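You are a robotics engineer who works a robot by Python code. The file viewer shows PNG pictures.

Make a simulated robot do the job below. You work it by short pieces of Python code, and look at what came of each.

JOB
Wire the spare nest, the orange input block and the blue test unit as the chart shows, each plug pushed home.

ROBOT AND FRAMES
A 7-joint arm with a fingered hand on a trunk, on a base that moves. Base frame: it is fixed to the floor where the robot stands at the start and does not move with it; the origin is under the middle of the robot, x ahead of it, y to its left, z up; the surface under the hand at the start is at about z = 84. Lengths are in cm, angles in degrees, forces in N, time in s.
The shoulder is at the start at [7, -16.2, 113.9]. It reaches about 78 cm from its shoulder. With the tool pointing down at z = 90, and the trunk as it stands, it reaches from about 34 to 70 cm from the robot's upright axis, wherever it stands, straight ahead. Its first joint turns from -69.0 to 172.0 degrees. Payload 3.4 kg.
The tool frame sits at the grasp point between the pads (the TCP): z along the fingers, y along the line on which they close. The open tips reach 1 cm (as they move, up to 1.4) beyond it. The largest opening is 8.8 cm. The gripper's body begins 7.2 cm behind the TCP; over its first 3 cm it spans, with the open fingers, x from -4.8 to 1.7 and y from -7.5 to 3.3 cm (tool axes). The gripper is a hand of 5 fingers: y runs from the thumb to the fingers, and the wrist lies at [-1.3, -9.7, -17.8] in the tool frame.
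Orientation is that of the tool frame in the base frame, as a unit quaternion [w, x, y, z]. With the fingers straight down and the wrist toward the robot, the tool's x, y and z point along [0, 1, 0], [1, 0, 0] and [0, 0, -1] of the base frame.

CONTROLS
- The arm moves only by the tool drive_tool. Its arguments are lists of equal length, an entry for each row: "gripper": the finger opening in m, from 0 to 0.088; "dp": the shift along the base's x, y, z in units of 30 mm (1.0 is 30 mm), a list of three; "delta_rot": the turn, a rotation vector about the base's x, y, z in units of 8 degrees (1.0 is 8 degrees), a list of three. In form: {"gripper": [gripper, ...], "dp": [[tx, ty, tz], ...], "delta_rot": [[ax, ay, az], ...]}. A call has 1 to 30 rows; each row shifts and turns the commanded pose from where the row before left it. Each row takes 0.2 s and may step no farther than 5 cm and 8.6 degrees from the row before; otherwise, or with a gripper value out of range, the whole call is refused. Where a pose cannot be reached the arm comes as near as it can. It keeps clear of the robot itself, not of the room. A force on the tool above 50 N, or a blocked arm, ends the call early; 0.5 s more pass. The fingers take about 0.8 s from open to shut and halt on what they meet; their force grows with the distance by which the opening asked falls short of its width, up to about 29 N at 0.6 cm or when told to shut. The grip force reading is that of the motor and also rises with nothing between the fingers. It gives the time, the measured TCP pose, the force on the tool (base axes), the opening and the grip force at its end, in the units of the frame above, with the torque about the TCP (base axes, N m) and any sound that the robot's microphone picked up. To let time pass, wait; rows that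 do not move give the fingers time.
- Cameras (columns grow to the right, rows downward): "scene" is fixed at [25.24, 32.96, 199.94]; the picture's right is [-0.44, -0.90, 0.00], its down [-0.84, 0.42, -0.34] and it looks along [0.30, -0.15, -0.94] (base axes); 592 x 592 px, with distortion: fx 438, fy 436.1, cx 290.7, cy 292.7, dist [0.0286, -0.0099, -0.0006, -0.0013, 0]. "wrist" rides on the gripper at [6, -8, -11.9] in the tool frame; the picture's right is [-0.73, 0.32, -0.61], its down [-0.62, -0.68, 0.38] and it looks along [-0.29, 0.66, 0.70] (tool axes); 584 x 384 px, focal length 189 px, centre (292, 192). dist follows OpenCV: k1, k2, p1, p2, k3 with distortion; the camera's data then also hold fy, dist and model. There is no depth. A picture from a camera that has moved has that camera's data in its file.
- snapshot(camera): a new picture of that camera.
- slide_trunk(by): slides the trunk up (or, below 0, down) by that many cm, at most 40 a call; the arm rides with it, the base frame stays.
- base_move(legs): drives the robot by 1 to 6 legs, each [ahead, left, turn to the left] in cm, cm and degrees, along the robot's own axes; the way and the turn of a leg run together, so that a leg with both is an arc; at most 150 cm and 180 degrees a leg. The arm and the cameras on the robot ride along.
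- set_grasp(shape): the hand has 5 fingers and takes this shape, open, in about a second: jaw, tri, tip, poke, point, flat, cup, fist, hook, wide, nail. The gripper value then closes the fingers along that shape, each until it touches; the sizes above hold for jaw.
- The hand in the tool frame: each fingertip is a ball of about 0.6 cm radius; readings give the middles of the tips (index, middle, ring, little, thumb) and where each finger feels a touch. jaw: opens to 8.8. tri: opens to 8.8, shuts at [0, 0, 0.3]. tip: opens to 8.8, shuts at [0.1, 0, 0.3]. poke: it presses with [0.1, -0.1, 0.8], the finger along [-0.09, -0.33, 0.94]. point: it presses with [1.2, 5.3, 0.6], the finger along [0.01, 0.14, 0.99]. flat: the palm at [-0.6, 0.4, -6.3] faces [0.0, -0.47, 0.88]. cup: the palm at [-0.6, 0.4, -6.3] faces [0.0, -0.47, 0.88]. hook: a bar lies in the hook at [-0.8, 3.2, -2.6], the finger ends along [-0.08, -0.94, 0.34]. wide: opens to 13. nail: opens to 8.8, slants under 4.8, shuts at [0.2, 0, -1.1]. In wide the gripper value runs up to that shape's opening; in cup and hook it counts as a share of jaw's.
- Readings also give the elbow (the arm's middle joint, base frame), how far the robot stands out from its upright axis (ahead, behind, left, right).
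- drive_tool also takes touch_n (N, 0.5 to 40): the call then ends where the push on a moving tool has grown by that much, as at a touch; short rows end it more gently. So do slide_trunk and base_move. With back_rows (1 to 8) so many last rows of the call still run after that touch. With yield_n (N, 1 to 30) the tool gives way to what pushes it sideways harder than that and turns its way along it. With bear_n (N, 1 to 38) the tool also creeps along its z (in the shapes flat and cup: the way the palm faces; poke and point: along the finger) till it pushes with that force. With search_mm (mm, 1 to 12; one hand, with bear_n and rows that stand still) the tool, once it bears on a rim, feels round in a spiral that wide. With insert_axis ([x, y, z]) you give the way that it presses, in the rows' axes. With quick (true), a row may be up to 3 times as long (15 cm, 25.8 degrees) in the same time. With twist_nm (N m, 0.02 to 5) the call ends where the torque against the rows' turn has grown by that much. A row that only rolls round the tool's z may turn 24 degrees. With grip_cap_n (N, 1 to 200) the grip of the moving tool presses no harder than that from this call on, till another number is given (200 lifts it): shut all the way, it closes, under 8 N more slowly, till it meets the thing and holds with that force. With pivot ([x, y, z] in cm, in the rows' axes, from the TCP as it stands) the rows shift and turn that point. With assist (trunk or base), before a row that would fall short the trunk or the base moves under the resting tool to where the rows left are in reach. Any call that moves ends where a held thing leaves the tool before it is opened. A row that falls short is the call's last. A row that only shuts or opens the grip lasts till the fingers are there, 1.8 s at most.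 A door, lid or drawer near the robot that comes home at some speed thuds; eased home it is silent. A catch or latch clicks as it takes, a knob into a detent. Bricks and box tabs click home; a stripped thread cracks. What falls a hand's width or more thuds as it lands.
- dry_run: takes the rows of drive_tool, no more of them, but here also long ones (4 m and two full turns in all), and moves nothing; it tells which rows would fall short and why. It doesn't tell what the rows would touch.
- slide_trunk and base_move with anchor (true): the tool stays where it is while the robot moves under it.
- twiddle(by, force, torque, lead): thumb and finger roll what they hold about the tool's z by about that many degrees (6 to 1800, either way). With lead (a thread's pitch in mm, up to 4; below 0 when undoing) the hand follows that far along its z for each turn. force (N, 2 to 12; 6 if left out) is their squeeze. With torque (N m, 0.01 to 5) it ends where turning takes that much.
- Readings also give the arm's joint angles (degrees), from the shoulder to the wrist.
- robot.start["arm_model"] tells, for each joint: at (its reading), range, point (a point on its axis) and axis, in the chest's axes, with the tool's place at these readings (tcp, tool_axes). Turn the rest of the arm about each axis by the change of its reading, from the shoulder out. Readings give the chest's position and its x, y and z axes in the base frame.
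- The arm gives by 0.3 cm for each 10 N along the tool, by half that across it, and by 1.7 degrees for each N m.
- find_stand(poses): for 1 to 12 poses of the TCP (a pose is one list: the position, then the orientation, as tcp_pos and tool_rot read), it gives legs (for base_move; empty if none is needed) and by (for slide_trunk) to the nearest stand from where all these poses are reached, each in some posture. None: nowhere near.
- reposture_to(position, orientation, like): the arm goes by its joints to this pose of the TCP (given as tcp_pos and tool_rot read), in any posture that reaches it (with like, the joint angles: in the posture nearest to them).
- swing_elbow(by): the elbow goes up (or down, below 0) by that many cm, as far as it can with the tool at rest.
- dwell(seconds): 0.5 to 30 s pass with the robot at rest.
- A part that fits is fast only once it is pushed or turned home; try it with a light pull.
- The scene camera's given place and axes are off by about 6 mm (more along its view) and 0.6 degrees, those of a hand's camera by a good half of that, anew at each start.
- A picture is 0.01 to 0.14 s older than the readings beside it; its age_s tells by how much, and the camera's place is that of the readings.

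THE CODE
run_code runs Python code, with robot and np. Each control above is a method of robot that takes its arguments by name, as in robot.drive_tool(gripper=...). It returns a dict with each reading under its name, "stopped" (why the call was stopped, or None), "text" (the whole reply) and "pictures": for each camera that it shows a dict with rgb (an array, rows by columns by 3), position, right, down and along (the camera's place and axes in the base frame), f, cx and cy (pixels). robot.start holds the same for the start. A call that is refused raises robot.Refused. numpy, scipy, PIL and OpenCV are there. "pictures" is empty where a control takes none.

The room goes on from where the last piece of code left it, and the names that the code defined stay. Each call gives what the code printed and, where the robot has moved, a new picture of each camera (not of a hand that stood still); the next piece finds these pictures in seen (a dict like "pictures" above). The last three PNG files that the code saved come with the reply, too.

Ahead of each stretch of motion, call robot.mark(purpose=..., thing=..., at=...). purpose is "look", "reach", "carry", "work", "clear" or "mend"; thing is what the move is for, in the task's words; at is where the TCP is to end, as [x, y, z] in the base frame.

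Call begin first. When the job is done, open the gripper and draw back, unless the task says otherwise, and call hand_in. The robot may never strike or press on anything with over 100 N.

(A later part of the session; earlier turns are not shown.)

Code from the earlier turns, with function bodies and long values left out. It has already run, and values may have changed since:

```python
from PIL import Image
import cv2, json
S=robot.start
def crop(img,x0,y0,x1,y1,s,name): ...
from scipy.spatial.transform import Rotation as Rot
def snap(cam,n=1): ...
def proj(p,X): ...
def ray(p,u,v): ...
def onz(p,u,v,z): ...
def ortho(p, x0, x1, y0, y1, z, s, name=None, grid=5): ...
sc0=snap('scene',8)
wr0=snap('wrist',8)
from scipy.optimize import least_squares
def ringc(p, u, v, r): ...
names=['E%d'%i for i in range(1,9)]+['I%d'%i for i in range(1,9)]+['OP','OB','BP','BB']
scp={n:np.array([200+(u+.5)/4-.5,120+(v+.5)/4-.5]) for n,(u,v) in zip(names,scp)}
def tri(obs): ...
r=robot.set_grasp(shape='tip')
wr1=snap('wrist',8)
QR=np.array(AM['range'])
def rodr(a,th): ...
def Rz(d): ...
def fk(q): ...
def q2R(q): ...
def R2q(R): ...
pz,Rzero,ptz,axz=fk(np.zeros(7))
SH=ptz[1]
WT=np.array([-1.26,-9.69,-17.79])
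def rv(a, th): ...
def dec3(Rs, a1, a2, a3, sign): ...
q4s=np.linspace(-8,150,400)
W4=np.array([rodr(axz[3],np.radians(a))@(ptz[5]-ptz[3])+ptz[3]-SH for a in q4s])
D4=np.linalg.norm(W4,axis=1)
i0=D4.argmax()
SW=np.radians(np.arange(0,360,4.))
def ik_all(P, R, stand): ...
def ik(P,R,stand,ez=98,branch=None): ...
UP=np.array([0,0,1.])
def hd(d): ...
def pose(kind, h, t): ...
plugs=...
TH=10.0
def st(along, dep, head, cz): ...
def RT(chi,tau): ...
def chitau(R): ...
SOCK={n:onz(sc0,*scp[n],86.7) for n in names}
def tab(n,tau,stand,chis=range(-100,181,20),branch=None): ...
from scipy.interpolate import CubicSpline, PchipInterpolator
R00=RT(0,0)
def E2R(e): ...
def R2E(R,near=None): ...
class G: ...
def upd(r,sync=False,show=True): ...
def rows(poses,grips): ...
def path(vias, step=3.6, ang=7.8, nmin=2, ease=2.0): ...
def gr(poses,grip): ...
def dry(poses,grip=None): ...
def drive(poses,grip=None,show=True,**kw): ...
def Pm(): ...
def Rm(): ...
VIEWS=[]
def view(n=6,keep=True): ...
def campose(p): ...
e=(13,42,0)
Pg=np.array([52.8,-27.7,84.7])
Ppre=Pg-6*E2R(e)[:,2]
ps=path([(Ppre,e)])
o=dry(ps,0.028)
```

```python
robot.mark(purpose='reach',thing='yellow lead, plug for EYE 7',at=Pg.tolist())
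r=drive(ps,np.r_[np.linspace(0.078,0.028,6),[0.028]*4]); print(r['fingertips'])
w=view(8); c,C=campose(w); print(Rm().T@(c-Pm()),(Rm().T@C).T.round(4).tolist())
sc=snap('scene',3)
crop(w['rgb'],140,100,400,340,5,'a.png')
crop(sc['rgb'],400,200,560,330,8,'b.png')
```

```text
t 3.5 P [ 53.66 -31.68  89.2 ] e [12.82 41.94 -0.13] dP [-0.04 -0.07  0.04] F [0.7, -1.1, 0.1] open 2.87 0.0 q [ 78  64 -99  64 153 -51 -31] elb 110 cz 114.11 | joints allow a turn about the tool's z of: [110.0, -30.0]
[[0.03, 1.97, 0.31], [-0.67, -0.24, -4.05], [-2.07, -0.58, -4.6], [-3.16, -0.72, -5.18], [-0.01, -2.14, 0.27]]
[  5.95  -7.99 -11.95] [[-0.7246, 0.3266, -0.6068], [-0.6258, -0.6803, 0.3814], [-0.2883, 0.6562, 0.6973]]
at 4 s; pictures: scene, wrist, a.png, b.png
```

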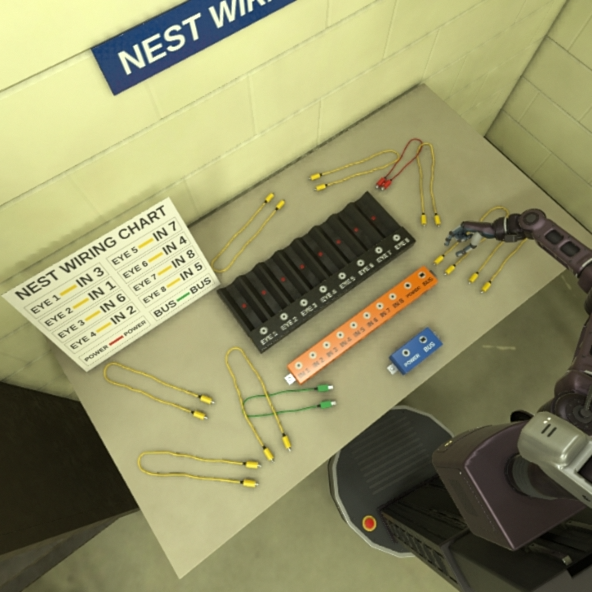

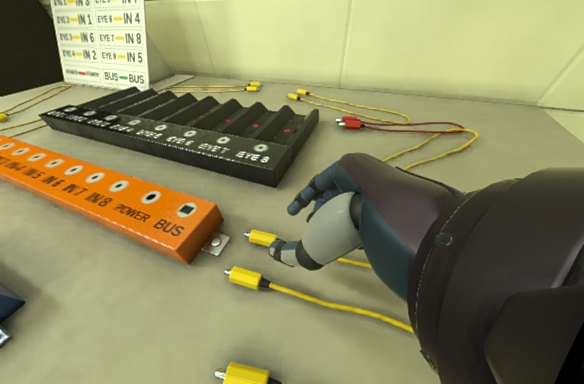

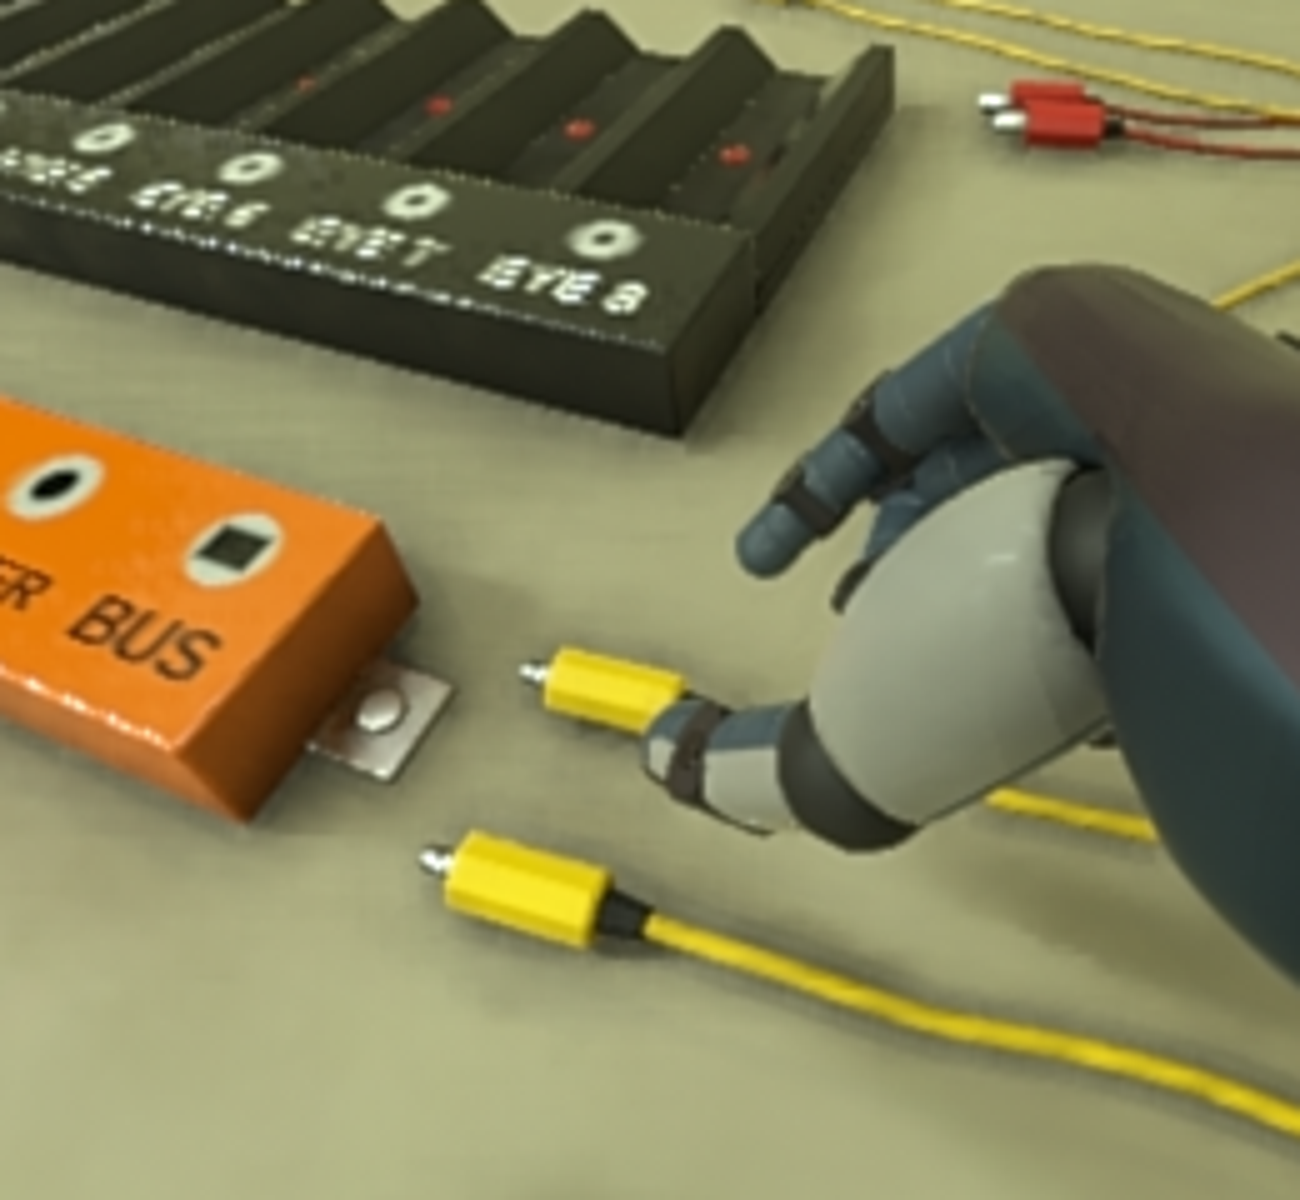

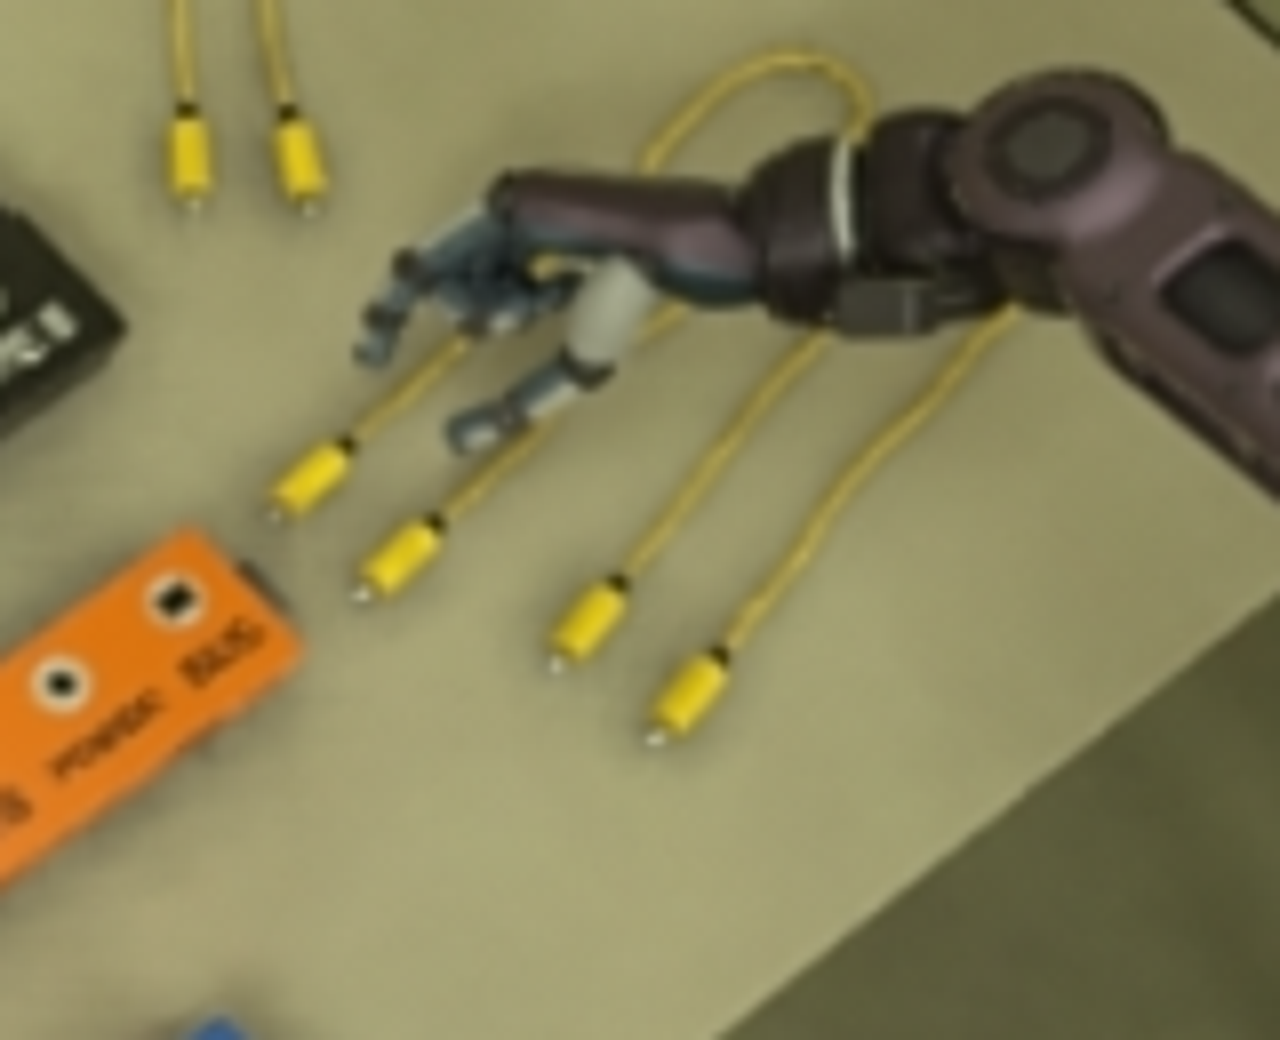

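```python
def patch(p,X,half=2.2,res=0.04,th=TH):
    k=np.arange(-half,half+res/2,res); A,B=np.meshgrid(-k,-k,indexing='ij')
    Pp=np.asarray(X)+A[...,None]*hd(th)+B[...,None]*hd(th+90)
    uv=proj(p,Pp).astype(np.float32)
    return cv2.remap(np.asarray(p['rgb']).astype(np.float32),uv[...,0],uv[...,1],cv2.INTER_CUBIC),Pp,uv
def ringtpl(n,res=0.04):
    k=np.arange(-1.28,1.281,res); A,B=np.meshgrid(k,k,indexing='ij'); rr=np.hypot(A,B)
    t=(rr<1.0).astype(np.float32)
    if n[1]=='B': t[(abs(A)<.48)&(abs(B)<.6)]=0
    elif n[1]=='P': t[rr<.5]=0
    else: t[rr<.3]=0
    return cv2.GaussianBlur(t,(0,0),2.5)
def findring(p,n,X,half=2.4):
    d=np.asarray(X)-p['position']
    if d@p['along']<3: return None
    im,Pp,uv=patch(p,X,half); H,W=p['rgb'].shape[:2]
    g=im.min(2); t=ringtpl(n); c=cv2.matchTemplate(g,t,cv2.TM_CCOEFF_NORMED); i,j=np.unravel_index(c.argmax(),c.shape)
    if not(0<i<c.shape[0]-1 and 0<j<c.shape[1]-1): return None
    di=(c[i-1,j]-c[i+1,j])/(2*(c[i-1,j]-2*c[i,j]+c[i+1,j])); dj=(c[i,j-1]-c[i,j+1])/(2*(c[i,j-1]-2*c[i,j]+c[i,j+1]))
    h=t.shape[0]//2; Y=Pp[i+h,j+h]-0.04*di*hd(TH)-0.04*dj*hd(TH+90)
    box=uv[i:i+2*h,j:j+2*h]
    if box[...,0].min()<1 or box[...,1].min()<1 or box[...,0].max()>W-2 or box[...,1].max()>H-2: return None
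    return proj(p,Y),c[i,j],Y
def mkcam(p,c,C):
    q=dict(p); q['position']=c; q['right'],q['down'],q['along']=C.T; return q
CAL=dict(w=np.zeros(6),s=np.zeros(6))
def cor(p,x=None):
    x=CAL['s' if 'dist' in p else 'w'] if x is None else x
    c,C=campose(p); C=Rot.from_matrix(C).as_matrix()
    return mkcam(p,c+C@x[:3],C@Rot.from_rotvec(x[3:],degrees=True).as_matrix())
def detect(p,thr=0.8,half=2.4,only=None,show=True):
    q=cor(p); p['obs']={}
    for n in (only or names):
        o=findring(q,n,SOCK[n],half)
        if o is not None and o[1]>thr: p['obs'][n]=o[0]; show and print(n,'%.2f'%o[1],(o[2]-SOCK[n])[:2],end='; ')
    show and print()
detect(sc0,0.7); detect(wr0,0.7,3.0); detect(w,0.7,3.0)
ims=[np.clip(patch(cor(p),SOCK[n],2.6)[0],0,255).astype(np.uint8) for p in(sc0,wr0,w) for n in ['E5','E6','E7','E8','I6','I7','I8','OP','OB','BP','BB']]
Image.fromarray(np.vstack([np.hstack(ims[i*11:i*11+11]) for i in range(3)])).save('a.png')
```

```text
E1 0.98 [ 0.01 -0.  ]; E2 0.98 [ 0.01 -0.01]; E3 0.98 [ 0.02 -0.01]; E4 0.98 [ 0.   -0.01]; E5 0.98 [ 0.   -0.01]; E6 0.97 [ 0.01 -0.01]; E7 0.98 [-0.   -0.01]; E8 0.97 [ 0.01 -0.01]; I1 0.94 [ 0.04 -0.  ]; I2 0.95 [ 0.03 -0.01]; I3 0.96 [ 0.02 -0.01]; I4 0.97 [ 0.02 -0.01]; I5 0.97 [ 0.02 -0.01]; I6 0.97 [ 0.01 -0.01]; I7 0.97 [ 0.01 -0.01]; I8 0.98 [ 0.01 -0.01]; OP 0.94 [ 0.01 -0.02]; OB 0.88 [-0.   -0.03]; BP 0.97 [ 0.01 -0.02]; BB 0.93 [ 0.01 -0.04]; 
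E2 0.98 [ 1.19 -0.07]; E3 0.97 [ 1.23 -0.13]; E4 0.98 [ 1.26 -0.21]; E5 0.98 [ 1.3  -0.28]; E6 0.97 [ 1.35 -0.35]; E7 0.98 [ 1.38 -0.43]; E8 0.97 [ 1.44 -0.52]; I3 0.98 [ 1.06 -0.37]; I4 0.98 [ 1.07 -0.39]; I5 0.98 [ 1.1  -0.41]; I6 0.98 [ 1.1  -0.43]; I7 0.98 [ 1.11 -0.46]; I8 0.98 [ 1.12 -0.48]; OP 0.97 [ 1.16 -0.52]; OB 0.94 [ 1.17 -0.56]; BP 0.96 [ 0.96 -0.3 ]; BB 0.93 [ 1.   -0.37]; 
E3 0.86 [1.37 1.79]; E4 0.91 [1.43 1.51]; E5 0.94 [1.46 1.22]; E6 0.97 [1.49 0.96]; E7 0.97 [1.51 0.7 ]; E8 0.97 [1.56 0.43]; I3 0.87 [0.99 0.87]; I4 0.89 [1.   0.73]; I5 0.91 [1.03 0.62]; I6 0.95 [1.03 0.5 ]; I7 0.96 [1.04 0.39]; I8 0.97 [1.04 0.29]; OP 0.97 [1.06 0.18]; OB 0.97 [1.06 0.05];
at 4 s; pictures: a.png
```

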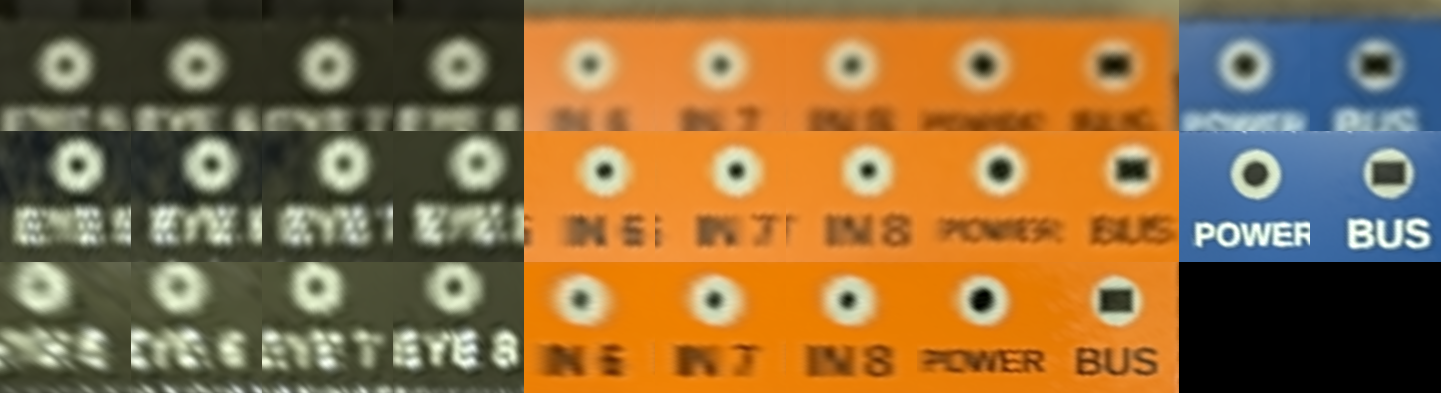

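```python
def socks(s):
    o={}
    for i in range(8):
        o['E%d'%(i+1)]=s[0:3]+(i-3.5)*s[4]*hd(s[3]-90); o['I%d'%(i+1)]=s[5:8]+(i-3.5)*s[9]*hd(s[8]-90)
    o['OP']=s[5:8]+s[10]*hd(s[8]-90); o['OB']=s[5:8]+s[11]*hd(s[8]-90)
    o['BP']=s[12:15]-s[16]/2*hd(s[15]-90); o['BB']=s[12:15]+s[16]/2*hd(s[15]-90)
    return o
SP=np.array([60,3,86.7,10,6.7,46,6,86.7,10,4.6,21.5,26.7,34.5,-7.5,86.7,10,6.0])
EXTRA=[]   # (socket, axis, value, sigma) from touches
def BA(show=True,sp=0.04,sa=0.08,views=None):
    global SP,SOCK
    Vs=[v for v in (views or VIEWS) if len(v.get('obs',{}))>=2]
    from scipy.sparse import lil_matrix
    def res(x,det=False):
        so=socks(x[:17]); out=[];per=[]
        for p,cx in [(sc0,x[23:29])]+[(v,x[17:23]+x[30+6*i:36+6*i]) for i,v in enumerate(Vs)]:
            ns=list(p['obs']); q=cor(p,cx); dd=(proj(q,np.array([so[n] for n in ns]))+x[29]-np.array([p['obs'][n] for n in ns])); out.append(dd.ravel()/0.15); per.append(np.sqrt((dd**2).mean()))
        out+= [x[17:20]/0.35,x[20:23]/0.35,x[23:26]/np.array([.6,.6,1.]),x[26:29]/0.6,[(x[29]+0.5)/0.01],(x[30:].reshape(-1,6)/np.array([sp]*3+[sa]*3)).ravel()]
        out.append([(so[n][a]-v)/sg for n,a,v,sg in EXTRA])
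        return per if det else np.concatenate(out)
    x0=np.r_[SP,CAL['w'],CAL['s'],-0.5,np.zeros(6*len(Vs))]
    o=least_squares(res,x0,loss='soft_l1',f_scale=2,x_scale='jac'); x=o.x
    SP=x[:17]; SOCK=socks(SP); CAL['w']=x[17:23]; CAL['s']=x[23:29]
    for i,v in enumerate(Vs): v['dx']=x[30+6*i:36+6*i]
    if show:
        sd=np.sqrt(np.diag(np.linalg.inv(o.jac.T@o.jac)))
        print('SP',SP,'\nsd',sd[:17],'\nw',CAL['w'],sd[17:23],'\ns',CAL['s'],'\nrms',np.array(res(x,True)),'cost',o.cost)
    return o
# test the pixel-centre convention
import inspect
src_off=[]
for off in (-0.5,0.0):
    Vs=[v for v in VIEWS if 'obs' in v]
    def res(x):
        so=socks(x[:17]); out=[]
        for p,cx in [(sc0,x[23:29])]+[(v,x[17:23]) for v in Vs]:
            ns=list(p['obs']); out.append((proj(cor(p,cx),np.array([so[n] for n in ns]))+off-np.array([p['obs'][n] for n in ns])).ravel()/0.15)
        return np.concatenate(out+[x[17:23]/0.35,x[23:26]/np.array([.6,.6,1.]),x[26:29]/0.6])
    o=least_squares(res,np.r_[SP,np.zeros(12)]); print(off,o.cost,o.x)
o=BA()
```

```text
-0.5 7.317147277272312 [59.93  2.81 87.45 10.49  6.69 46.21  5.75 87.21 10.5   4.6  21.58 26.87 34.53 -8.01 87.63 10.43  6.    0.28 -0.05 -0.42 -0.04 -0.31 -0.32 -0.   -0.02 -0.5
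  0.44 -0.01 -0.4 ]
0.0 7.593836467504591 [59.95  2.77 87.4  10.48  6.67 46.25  5.7  87.15 10.49  4.59 21.55 26.84 34.55 -8.06 87.56 10.41  5.99  0.34  0.   -0.35 -0.12 -0.28 -0.32  0.16 -0.11 -0.29
  0.34  0.   -0.38]
SP [59.98  2.92 87.45 10.21  6.64 46.35  5.89 87.23 10.22  4.56 21.42 26.68 34.69 -7.71 87.66 10.13  5.94] 
sd [0.34 0.11 0.16 0.18 0.04 0.34 0.12 0.15 0.17 0.03 0.12 0.15 0.35 0.15 0.18 0.27 0.05] 
w [-0.11 -0.16 -0.27 -0.12 -0.1  -0.08] [0.24 0.29 0.26 0.13 0.15 0.15] 
s [ 0.05 -0.08  0.23  0.45 -0.06 -0.12] 
rms [0.03 0.03 0.04] cost 3.522974790227731
at 4 s; pictures: none, as the robot has not moved
```

```python
from scipy.spatial import ConvexHull
from skimage import measure
```

```text
Traceback (most recent call last):
  File "code12", line 3, in <module>
    from skimage import measure
ModuleNotFoundError: No module named 'skimage'
at 4 s; pictures: none, as the robot has not moved
```

```python
from scipy.spatial import ConvexHull
from scipy.ndimage import map_coordinates
def score(im,col):
    im=np.asarray(im,np.float32); R_,G_,B_=im[...,0],im[...,1],im[...,2]
    if col=='y': return G_-B_-1.5*np.maximum(0,R_-G_-30)
    if col=='r': return R_-G_-1.5*np.maximum(0,G_-B_-25)
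    if col=='g': return G_-R_-np.maximum(0,B_-G_)
THR=dict(y=108,r=55,g=30)
DIM=dict(y=dict(L=2.8,W=1.4,H=1.4,pin=0.9,pr=0.2),r=dict(L=2.8,W=1.5,H=1.5,pin=1.0,pr=0.35),g=dict(L=2.6,W=1.7,H=1.3,pin=1.2,pr=0.5))
def section(col,D):
    w_,h_=D['W']/2,D['H']/2
    if col=='g' and not D.get('oct'): return np.array([(w_,h_),(-w_,h_),(-w_,-h_),(w_,-h_)])
    k=np.tan(np.pi/8); return np.array([(w_,k*h_),(k*w_,h_),(-k*w_,h_),(-w_,k*h_),(-w_,-k*h_),(-k*w_,-h_),(k*w_,-h_),(w_,-k*h_)])
def verts(c,a,side,col,D=None):
    D=D or DIM[col]; side=side-(side@a)*a; side/=np.linalg.norm(side); u=np.cross(a,side); s=section(col,D)
    ring=s[:,:1]*side+s[:,1:]*u
    return np.vstack([c+ring+a*D['L']/2,c+ring-a*D['L']/2])
def sdist(poly_pts,pts):
    eq=ConvexHull(poly_pts).equations; return (pts@eq[:,:2].T+eq[:,2]).max(1)
OFF=-0.5
def contour(q,V,col,pad,thr=None):
    uv=proj(q,V)+OFF; lo=np.floor(uv.min(0)-pad-2).astype(int).clip(0); hi=np.ceil(uv.max(0)+pad+2).astype(int); s=6
    sub=score(q['rgb'][lo[1]:hi[1],lo[0]:hi[0]],col); sub=cv2.resize(sub,None,fx=s,fy=s,interpolation=cv2.INTER_CUBIC)
    m=(sub>(thr or THR[col])).astype(np.uint8)
    k=max(3,int(s*0.62*q['f']/np.linalg.norm(V.mean(0)-q['position']))|1)
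    mo=cv2.morphologyEx(m,cv2.MORPH_OPEN,cv2.getStructuringElement(cv2.MORPH_ELLIPSE,(k,k)))
    n,lab,stt,cen=cv2.connectedComponentsWithStats(mo)
    if n<2: return None
    c0=(uv.mean(0)-lo+.5)*s; i=1+np.argmin(np.linalg.norm(cen[1:]-c0,axis=1)-np.sqrt(stt[1:,4])*0.5)
    mm=m&cv2.dilate((lab==i).astype(np.uint8),np.ones((k//2|1,k//2|1),np.uint8))
    cs,_=cv2.findContours(mm,cv2.RETR_EXTERNAL,cv2.CHAIN_APPROX_NONE); c=max(cs,key=len)[:,0,:].astype(float)
    c=c[::max(1,len(c)//120)]
    return (c+.5)/s-.5+lo
def rres(d,sc_=0.35):
    # outside points count fully, inside points (hidden by a finger) fade out
    d=d+0.08
    return np.where(d>0,np.sign(d)*sc_*np.sqrt(2*(np.sqrt(1+(d/sc_)**2)-1)),d/np.sqrt(1+(d/(1.5*sc_))**2))
def overlay(q,V,cts=None,extra=(),half=40,s=8,cen=None):
    uv=proj(q,V)+OFF; c=np.round(uv.mean(0) if cen is None else cen).astype(int)
    im=cv2.getRectSubPix(np.asarray(q['rgb'],np.float32),(2*half+1,2*half+1),(float(c[0]),float(c[1])))
    im=np.clip(cv2.resize(im,None,fx=s,fy=s,interpolation=cv2.INTER_CUBIC),0,255).astype(np.uint8).copy()
    T=lambda x:np.round((np.asarray(x)-c+half+.5)*s-.5).astype(np.int32)
    cv2.polylines(im,[T(uv[ConvexHull(uv).vertices])],True,(255,0,255),1,cv2.LINE_AA)
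    if cts is not None:
        for x in T(cts): cv2.circle(im,tuple(int(t) for t in x),1,(0,0,255),-1)
    for X,rad in extra:
        x=T(proj(q,X)+OFF); rr=int(rad*q['f']/((X-q['position'])@q['along'])*s); cv2.circle(im,tuple(int(t) for t in x),max(rr,2),(255,0,0),1,cv2.LINE_AA)
    return im
def cw(v): return cor(v,CAL['w']+v.get('dx',0))
def save(ims,name):
    h=max(i.shape[0] for i in ims); Image.fromarray(np.hstack([np.pad(i,((0,h-i.shape[0]),(0,0),(0,0))) for i in ims])).save(name)
qs=cor(sc); qw=cw(w); qw0=cw(wr0)
items=[((49.3,-29.0),103,[qs,qw]),((53.1,-27.5),103,[qs,qw,qw0]),((44.6,-33.6),112,[qs,qw0]),((40.8,-35.3),112,[qs,qw0]),((66.4,-30.8),150,[qs,qw0])]
ZT=84.3
cts=[[contour(q,verts(np.r_[xy,ZT+.7],hd(h),hd(h+90),'y'),'y',0.9*q['f']/np.linalg.norm(np.r_[xy,ZT]-q['position'])) for q in vs] for xy,h,vs in items]
def res(x):
    D=dict(L=x[1],W=x[2],H=x[2]); out=[]
    for i,(xy,h,vs) in enumerate(items):
        c=np.r_[x[3+3*i:5+3*i],x[0]+x[2]/2]; V=verts(c,hd(x[5+3*i]),hd(x[5+3*i]+90),'y',D)
        for q,ct in zip(vs,cts[i]): out.append(rres(sdist(proj(q,V)+OFF,ct)))
    return np.concatenate(out)
x0=np.r_[ZT,2.8,1.4,np.concatenate([np.r_[xy,h] for xy,h,_ in items])]
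o=least_squares(res,x0,x_scale=np.r_[1,1,1,[1,1,20]*len(items)]); x=o.x; print(x,o.cost)
D=dict(L=x[1],W=x[2],H=x[2]); ims=[]
for i in (0,1):
    c=np.r_[x[3+3*i:5+3*i],x[0]+x[2]/2]; a=hd(x[5+3*i]); V=verts(c,a,np.cross(UP,a),'y',D)
    ims.append(overlay(qw,V,cts[i][1],[(c+a*(x[1]/2+0.9),0.2)]+[(Pm()+Rm()@t,0.6) for t in w['tips'][[0,4]]],half=45))
save(ims,'a.png')
save([overlay(qs,V,cts[1][0],[(Pm()+Rm()@t,0.6) for t in w['tips'][[0,4]]],half=30,s=12),overlay(qw0,V,cts[1][2],[(wr0['P']+wr0['R']@np.array(t),0.6) for t in S['fingertips']],half=70,s=6)],'b.png')
```

```text
[ 84.46   2.37   1.16  49.43 -29.44 106.04  53.42 -28.29 105.81  44.49 -33.98 111.71  40.66 -35.55 111.6   66.49 -31.38 149.79] 44.08342364561795
at 4 s; pictures: a.png, b.png
```

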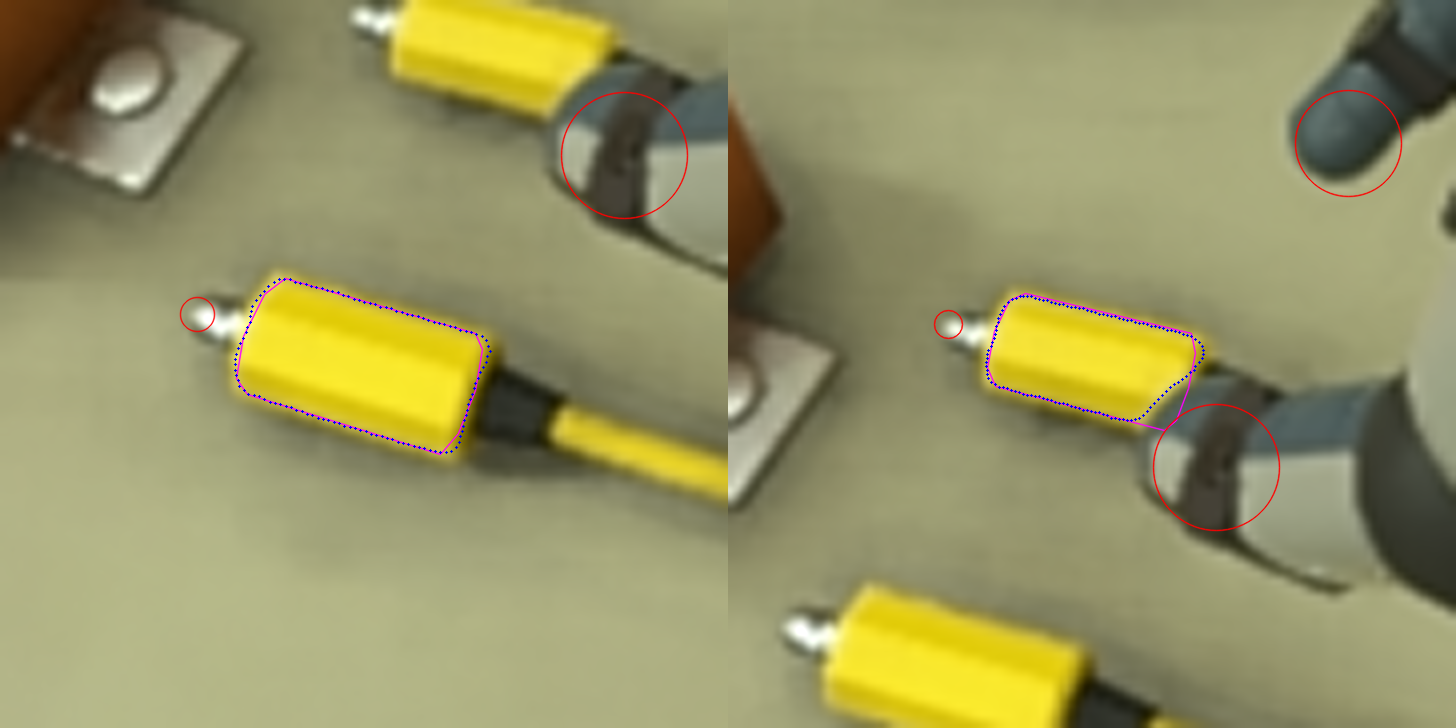

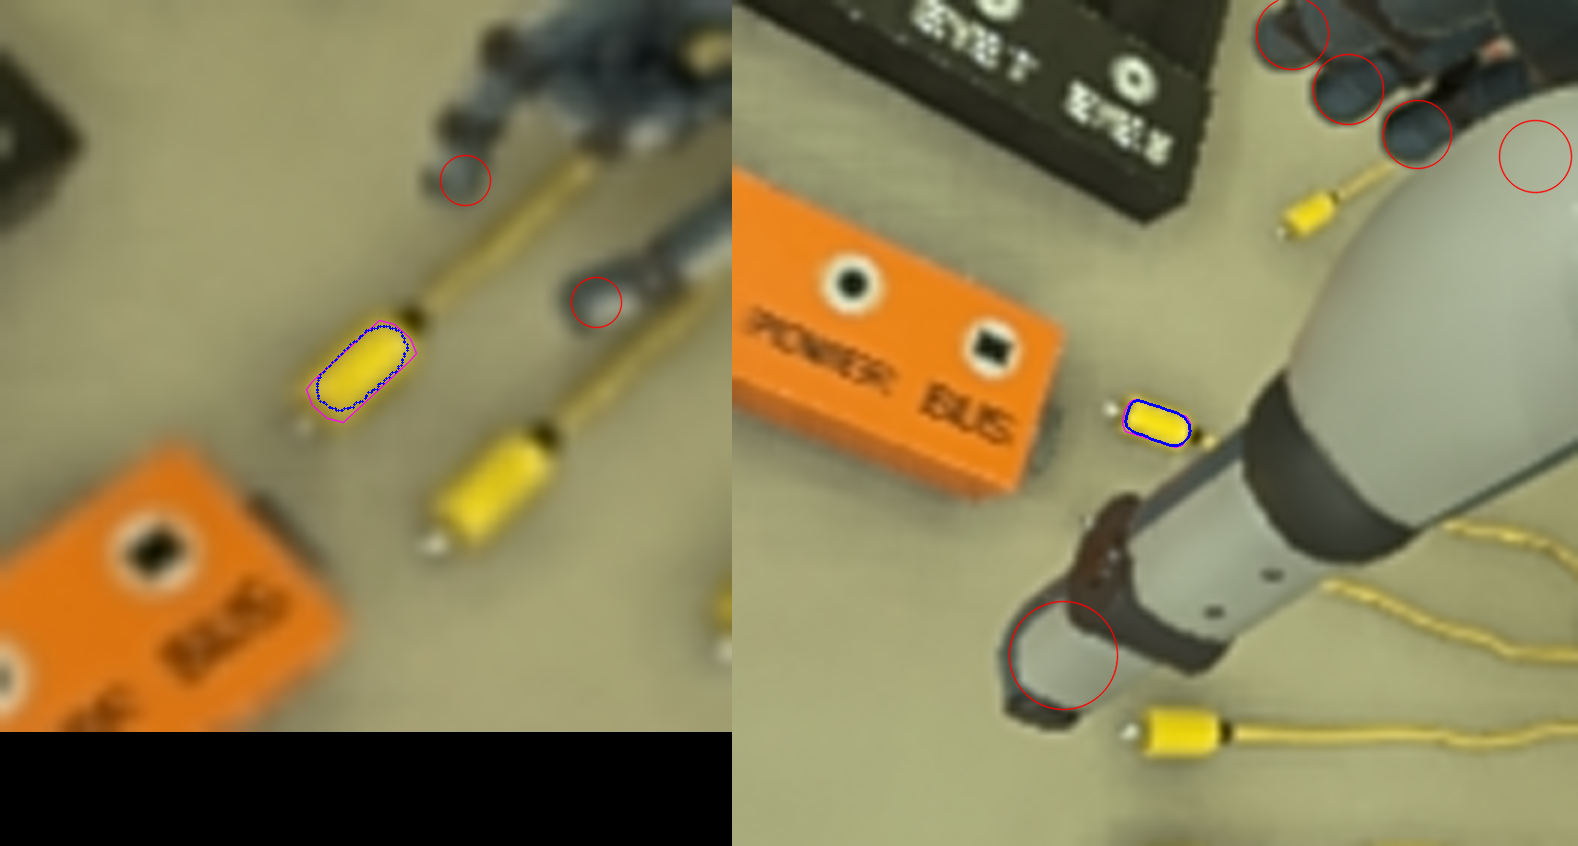

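```python
THR['y']=85
HEp=np.array([5.97,-8.0,-11.92]); HER=Rot.from_matrix(np.array([[-0.725,0.3245,-0.6075],[-0.625,-0.6805,0.382],[-0.2895,0.6568,0.696]]).T).as_matrix()
def toolcam(v=None,x=None):
    p=dict(f=wr0['f'],cx=wr0['cx'],cy=wr0['cy']); 
    if v is not None: p['rgb']=v['rgb']
    return cor(mkcam(p,HEp,HER),x)
TIPOBS=[(w['tips'][0],proj(qw,w['P']+w['R']@w['tips'][0])+OFF+[-1.6,-1.0]),(w['tips'][4],proj(qw,w['P']+w['R']@w['tips'][4])+OFF+[-1.8,-1.0])]
for i,d in((1,(-.5,.3)),(2,(-.3,-.2)),(4,(-1.3,0))):
    t=np.array(S['fingertips'][i]); TIPOBS.append((t,proj(qw0,wr0['P']+wr0['R']@t)+OFF+d))
for t,uv in TIPOBS: print(uv-(proj(toolcam(),t)+OFF))
SCTIP=[(w['P']+w['R']@w['tips'][0],proj(qs,w['P']+w['R']@w['tips'][0])+OFF+[-1.1,0.0]),(w['P']+w['R']@w['tips'][4],proj(qs,w['P']+w['R']@w['tips'][4])+OFF+[-0.7,-0.1])]
def BA(show=True,sp=0.06,sa=0.12,views=None):
    global SP,SOCK
    Vs=[v for v in (views or VIEWS) if len(v.get('obs',{}))>=2]
    def res(x,det=False):
        so=socks(x[:17]); out=[];per=[]
        for p,cx in [(sc0,x[23:29])]+[(v,x[17:23]+x[29+6*i:35+6*i]) for i,v in enumerate(Vs)]:
            ns=list(p['obs']); q=cor(p,cx); dd=(proj(q,np.array([so[n] for n in ns]))+OFF-np.array([p['obs'][n] for n in ns])); out.append(dd.ravel()/0.1); per.append(np.sqrt((dd**2).mean()))
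        out+= [x[17:20]/0.35,x[20:23]/0.35,x[23:26]/np.array([.6,.6,1.]),x[26:29]/0.6,(x[29:].reshape(-1,6)/np.array([sp]*3+[sa]*3)).ravel()]
        out.append([(so[n][a]-v)/sg for n,a,v,sg in EXTRA])
        tc=toolcam(x=x[17:23]); out+=[(proj(tc,t)+OFF-uv)/0.8 for t,uv in TIPOBS]
        q=cor(sc0,x[23:29]); out+=[(proj(q,t)+OFF-uv)/0.6 for t,uv in SCTIP]
        return per if det else np.concatenate(out)
    x0=np.r_[SP,CAL['w'],CAL['s'],np.concatenate([v.get('dx',np.zeros(6)) for v in Vs])]
    o=least_squares(res,x0,loss='soft_l1',f_scale=2,x_scale='jac'); x=o.x
    SP=x[:17]; SOCK=socks(SP); CAL['w']=x[17:23]; CAL['s']=x[23:29]
    for i,v in enumerate(Vs): v['dx']=x[29+6*i:35+6*i]
    if show:
        sd=np.sqrt(np.diag(np.linalg.inv(o.jac.T@o.jac)))
        print('SP',SP,'\nsd',sd[:17],'\nw',CAL['w'],sd[17:23],'\ns',CAL['s'],'\nrms',np.array(res(x,True)),'cost',o.cost)
    return o
BA(); print([v['dx'] for v in VIEWS])
qs=cor(sc); qw=cw(w); qw0=cw(wr0)
items=[((49.4,-29.2),106,[qs,qw]),((53.4,-28.1),106,[qs,qw,qw0]),((44.6,-33.8),112,[qs,qw0]),((40.8,-35.3),112,[qs,qw0]),((66.4,-31.2),150,[qs,qw0])]
cts=[[contour(q,verts(np.r_[xy,ZT+.7],hd(h),hd(h+90),'y'),'y',0.9*q['f']/np.linalg.norm(np.r_[xy,ZT]-q['position'])) for q in vs] for xy,h,vs in items]
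x0=np.r_[ZT,2.6,1.3,np.concatenate([np.r_[xy,h] for xy,h,_ in items])]
o=least_squares(res,x0,x_scale=np.r_[1,1,1,[1,1,20]*len(items)]); x=o.x; print(x,o.cost)
D=dict(L=x[1],W=x[2],H=x[2]); ims=[]
def toolpose(v):
    c,C=campose(cw(v)); t,T=campose(toolcam()); R=C@T.T; return c-R@t,R
Pt,Rt=toolpose(w); print(Pt,R2E(Rt),w['P'],R2E(w['R']))
for i in (0,1):
    c=np.r_[x[3+3*i:5+3*i],x[0]+x[2]/2]; a=hd(x[5+3*i]); V=verts(c,a,np.cross(UP,a),'y',D)
    ims.append(overlay(qw,V,cts[i][1],[(c+a*(x[1]/2+0.9),0.2)]+[(Pt+Rt@t,0.6) for t in w['tips'][[0,4]]],half=45))
save(ims,'a.png')
```

```text
[-1.72 -1.13]
[-2.04 -1.23]
[-1.36 -1.35]
[-1.16 -1.86]
[-2.36 -2.76]
SP [59.95  2.84 87.39 10.23  6.67 46.26  5.82 87.18 10.24  4.58 21.5  26.78 34.56 -7.83 87.61 10.15  5.97] 
sd [0.11 0.1  0.1  0.16 0.02 0.11 0.1  0.09 0.15 0.01 0.06 0.08 0.09 0.08 0.13 0.2  0.03] 
w [ 0.05 -0.05 -0.37 -0.16 -0.13 -0.1 ] [0.05 0.06 0.1  0.15 0.14 0.14] 
s [ 0.05 -0.08 -0.14  0.43 -0.03 -0.14] 
rms [0.03 0.03 0.04] cost 7.903017341290912
[array([-0.02, -0.01,  0.02,  0.03, -0.04,  0.02]), array([ 0.01,  0.01, -0.05, -0.04,  0.02, -0.02])]
[ 84.37   2.41   1.34  49.4  -29.66 105.95  53.38 -28.5  104.97  44.39 -34.14 112.18  40.55 -35.72 111.85  66.59 -31.61 151.07] 40.769201134706336
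[ 53.63 -31.73  89.23] [12.95 41.92 -0.09] [ 53.66 -31.68  89.2 ] [12.82 41.94 -0.13]
at 4 s; pictures: a.png
```

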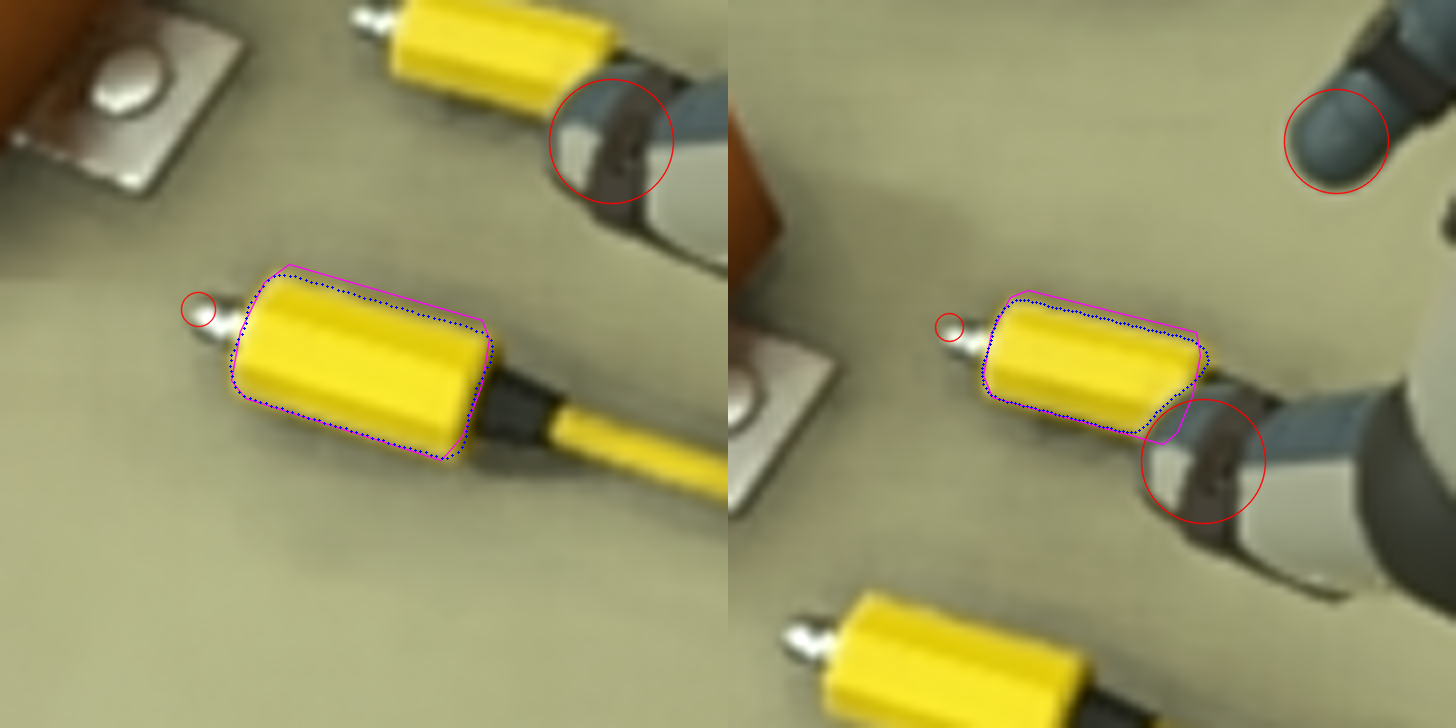

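```python
def contour2(q,V,col,pad,thr=None):
    ct=contour(q,V,col,pad,thr)
    if ct is None: return None
    t=np.roll(ct,-3,0)-np.roll(ct,3,0); nrm=np.c_[t[:,1],-t[:,0]]; nrm/=np.linalg.norm(nrm,axis=1)[:,None]+1e-9
    if ((ct-ct.mean(0))*nrm).sum()<0: nrm=-nrm
    im=np.asarray(q['rgb'],np.float32); o_=ct+2.0*nrm
    col_o=np.stack([map_coordinates(im[...,k],[o_[:,1],o_[:,0]],order=1) for k in range(3)],1)
    return ct,col_o,nrm
def free_table(co): return (co[:,1]-co[:,2]>20)&(co[:,1]>70)&(co[:,0]-co[:,2]>15)
def lres(d,free,s=0.3):
    d=np.where(free,d,np.maximum(d,0)); return np.sign(d)*s*np.sqrt(2*np.log1p(0.5*(d/s)**2))*1.0+0.15*d
cts=[[contour2(q,verts(np.r_[xy,ZT+.7],hd(h),hd(h+90),'y'),'y',0.9*q['f']/np.linalg.norm(np.r_[xy,ZT]-q['position'])) for q in vs] for xy,h,vs in items]
def res(x):
    D=dict(L=x[1],W=x[2],H=x[2]); out=[]
    for i,(xy,h,vs) in enumerate(items):
        c=np.r_[x[5+3*i:7+3*i],x[0]+x[2]/2]; V=verts(c,hd(x[7+3*i]),hd(x[7+3*i]+90),'y',D)
        for q,(ct,co,_) in zip(vs,cts[i]): out.append(lres(sdist(proj(q,V)+OFF,ct)-(x[3] if 'dist' in q else x[4]),free_table(co)|('dist' in q)))
    return np.concatenate(out)
x0=np.r_[ZT,2.5,1.25,0,0,np.concatenate([np.r_[xy,h] for xy,h,_ in items])]
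o=least_squares(res,x0,x_scale=np.r_[1,1,1,3,3,[1,1,20]*len(items)]); x=o.x; print(x,o.cost)
D=dict(L=x[1],W=x[2],H=x[2]); ims=[]
for i in (0,1):
    c=np.r_[x[5+3*i:7+3*i],x[0]+x[2]/2]; a=hd(x[7+3*i]); V=verts(c,a,np.cross(UP,a),'y',D)
    ims.append(overlay(qw,V,cts[i][1][0][free_table(cts[i][1][1])],[(c+a*(x[1]/2+0.8),0.2)]+[(Pt+Rt@t,0.6) for t in w['tips'][[0,4]]],half=45))
save(ims,'a.png')
# table height from the foot of the blocks and the tab
for nm,uv in [('tab corner',(140+455/5-.4,100+688/5-.4)),('orange foot',(140+247/5-.4,100+822/5-.4)),('orange top',(140+176/5-.4,100+753/5-.4)),('nest foot',(140+680/5-.4,100+437/5-.4)),('nest top',(140+668/5-.4,100+350/5-.4))]:
    print(nm,[onz(qw,uv[0]-OFF,uv[1]-OFF,z) for z in ((84,84.5) if 'top' not in nm else (SP[7] if 'or' in nm else SP[2],))])
```

```text
[ 84.41   2.36   1.21   0.12   0.25  49.36 -29.66 106.02  53.36 -28.5  105.48  44.4  -34.17 113.38  40.55 -35.75 112.31  66.6  -31.62 150.93] 52.264685510483915
tab corner [array([ 51.97, -24.93,  84.  ]), array([ 51.82, -25.26,  84.5 ])]
orange foot [array([ 47.54, -23.52,  84.  ]), array([ 47.51, -23.89,  84.5 ])]
orange top [array([ 47.49, -23.7 ,  87.18])]
nest foot [array([ 61.09, -24.61,  84.  ]), array([ 60.69, -24.95,  84.5 ])]
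nest top [array([ 60.82, -24.81,  87.39])]
at 4 s; pictures: a.png
```

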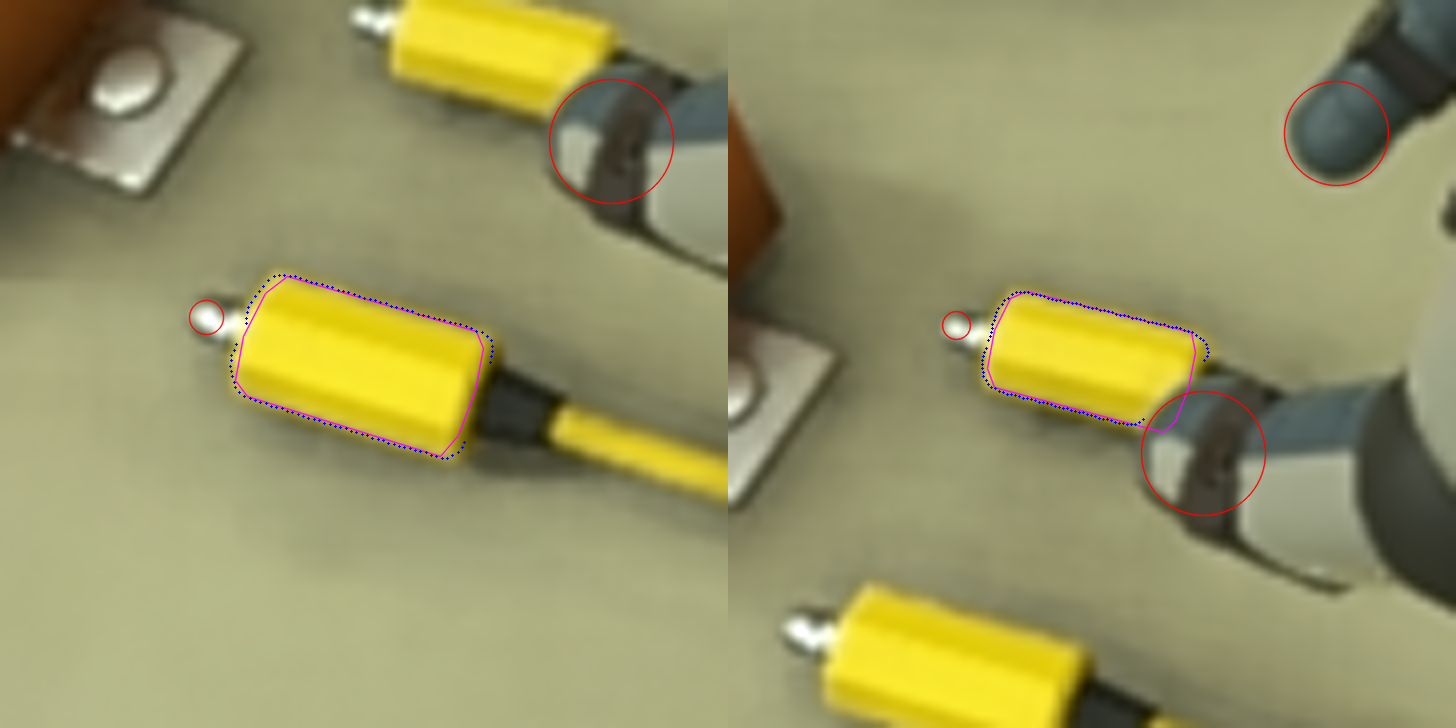

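```python
DIM['y']=dict(L=2.45,W=1.25,H=1.25,pin=0.9,pr=0.2); ZT=84.35
c=np.array([53.36,-28.5,ZT+0.62]); e=(15.5,42,0); Rg=E2R(e); TIPC=np.array([0.02,-0.07,0.3])
bias=Pt-G.P; print(bias)
Pg=c-Rg@TIPC-bias
ps=path([(Pg-1.2*Rg[:,2]+[0,0,0.4],e),(Pg+[0,0,0.45],e)],step=0.5,ease=0)
ps+=[(Pg+[0,0,dz],Rg) for dz in np.arange(0.35,-0.26,-0.1)]
print(len(ps))
r=drive(ps,0.028,touch_n=2); print(r['text'])
w=view(6); crop(w['rgb'],220,140,380,300,7,'a.png')
```

```text
[-0.07 -0.11  0.07]
17
t 7.8 P [ 53.6  -28.47  85.05] e [15.15 42.22 -0.01] dP [0. 0. 0.] F [-0.4, -0.2, 0.0] open 2.93 0.0 q [ 62  60 -80  64 142 -50 -28] elb 106 cz 113.99 | joints allow a turn about the tool's z of: [110.0, -30.0] / stopped in row 17: the force on the tool changed by as much as was asked; the commanded pose now lies on the row's line, as far along as the tool got
STOPPED: stopped in row 17: the force on the tool changed by as much as was asked; the commanded pose now lies on the row's line, as far along as the tool got
t: 7.8
tcp_pos: [53.6, -28.47, 85.05]
tool_rot: [-0.286, 0.567, 0.741, 0.219]
wrist_force: [-0.4, -0.2, 0.0]
torque: [0.01, -0.01, 0.01]
opening: 2.93
finger_force: 0.0
shape: tip
fingertips: [[0.03, 1.97, 0.31], [-0.67, -0.24, -4.05], [-2.07, -0.58, -4.6], [-3.16, -0.72, -5.18], [-0.01, -2.14, 0.27]]
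joint angles: [61.8, 60.4, -79.5, 63.6, 141.8, -50.2, -28.5]
elbow: [22.87, -41.69, 106.19]
joints allow a turn about the tool's z of: [110.0, -30.0]
trunk travel left (down, up): [-62.7, 31.3]
robot x, y, heading: [-0.11, 0.33, -0.4]
stands out: [58.7, 26.1, 26.1, 49.5]
chest position: [0.01, -0.26, 113.99]
chest axes: [[1.0, 0.0, -0.0006], [0.0, 1.0, 0.0023], [0.0006, -0.0023, 1.0]]
stopped in row 17: the force on the tool changed by as much as was asked; the commanded pose now lies on the row's line, as far along as the tool got
at 8 s; pictures: scene, wrist, a.png
```

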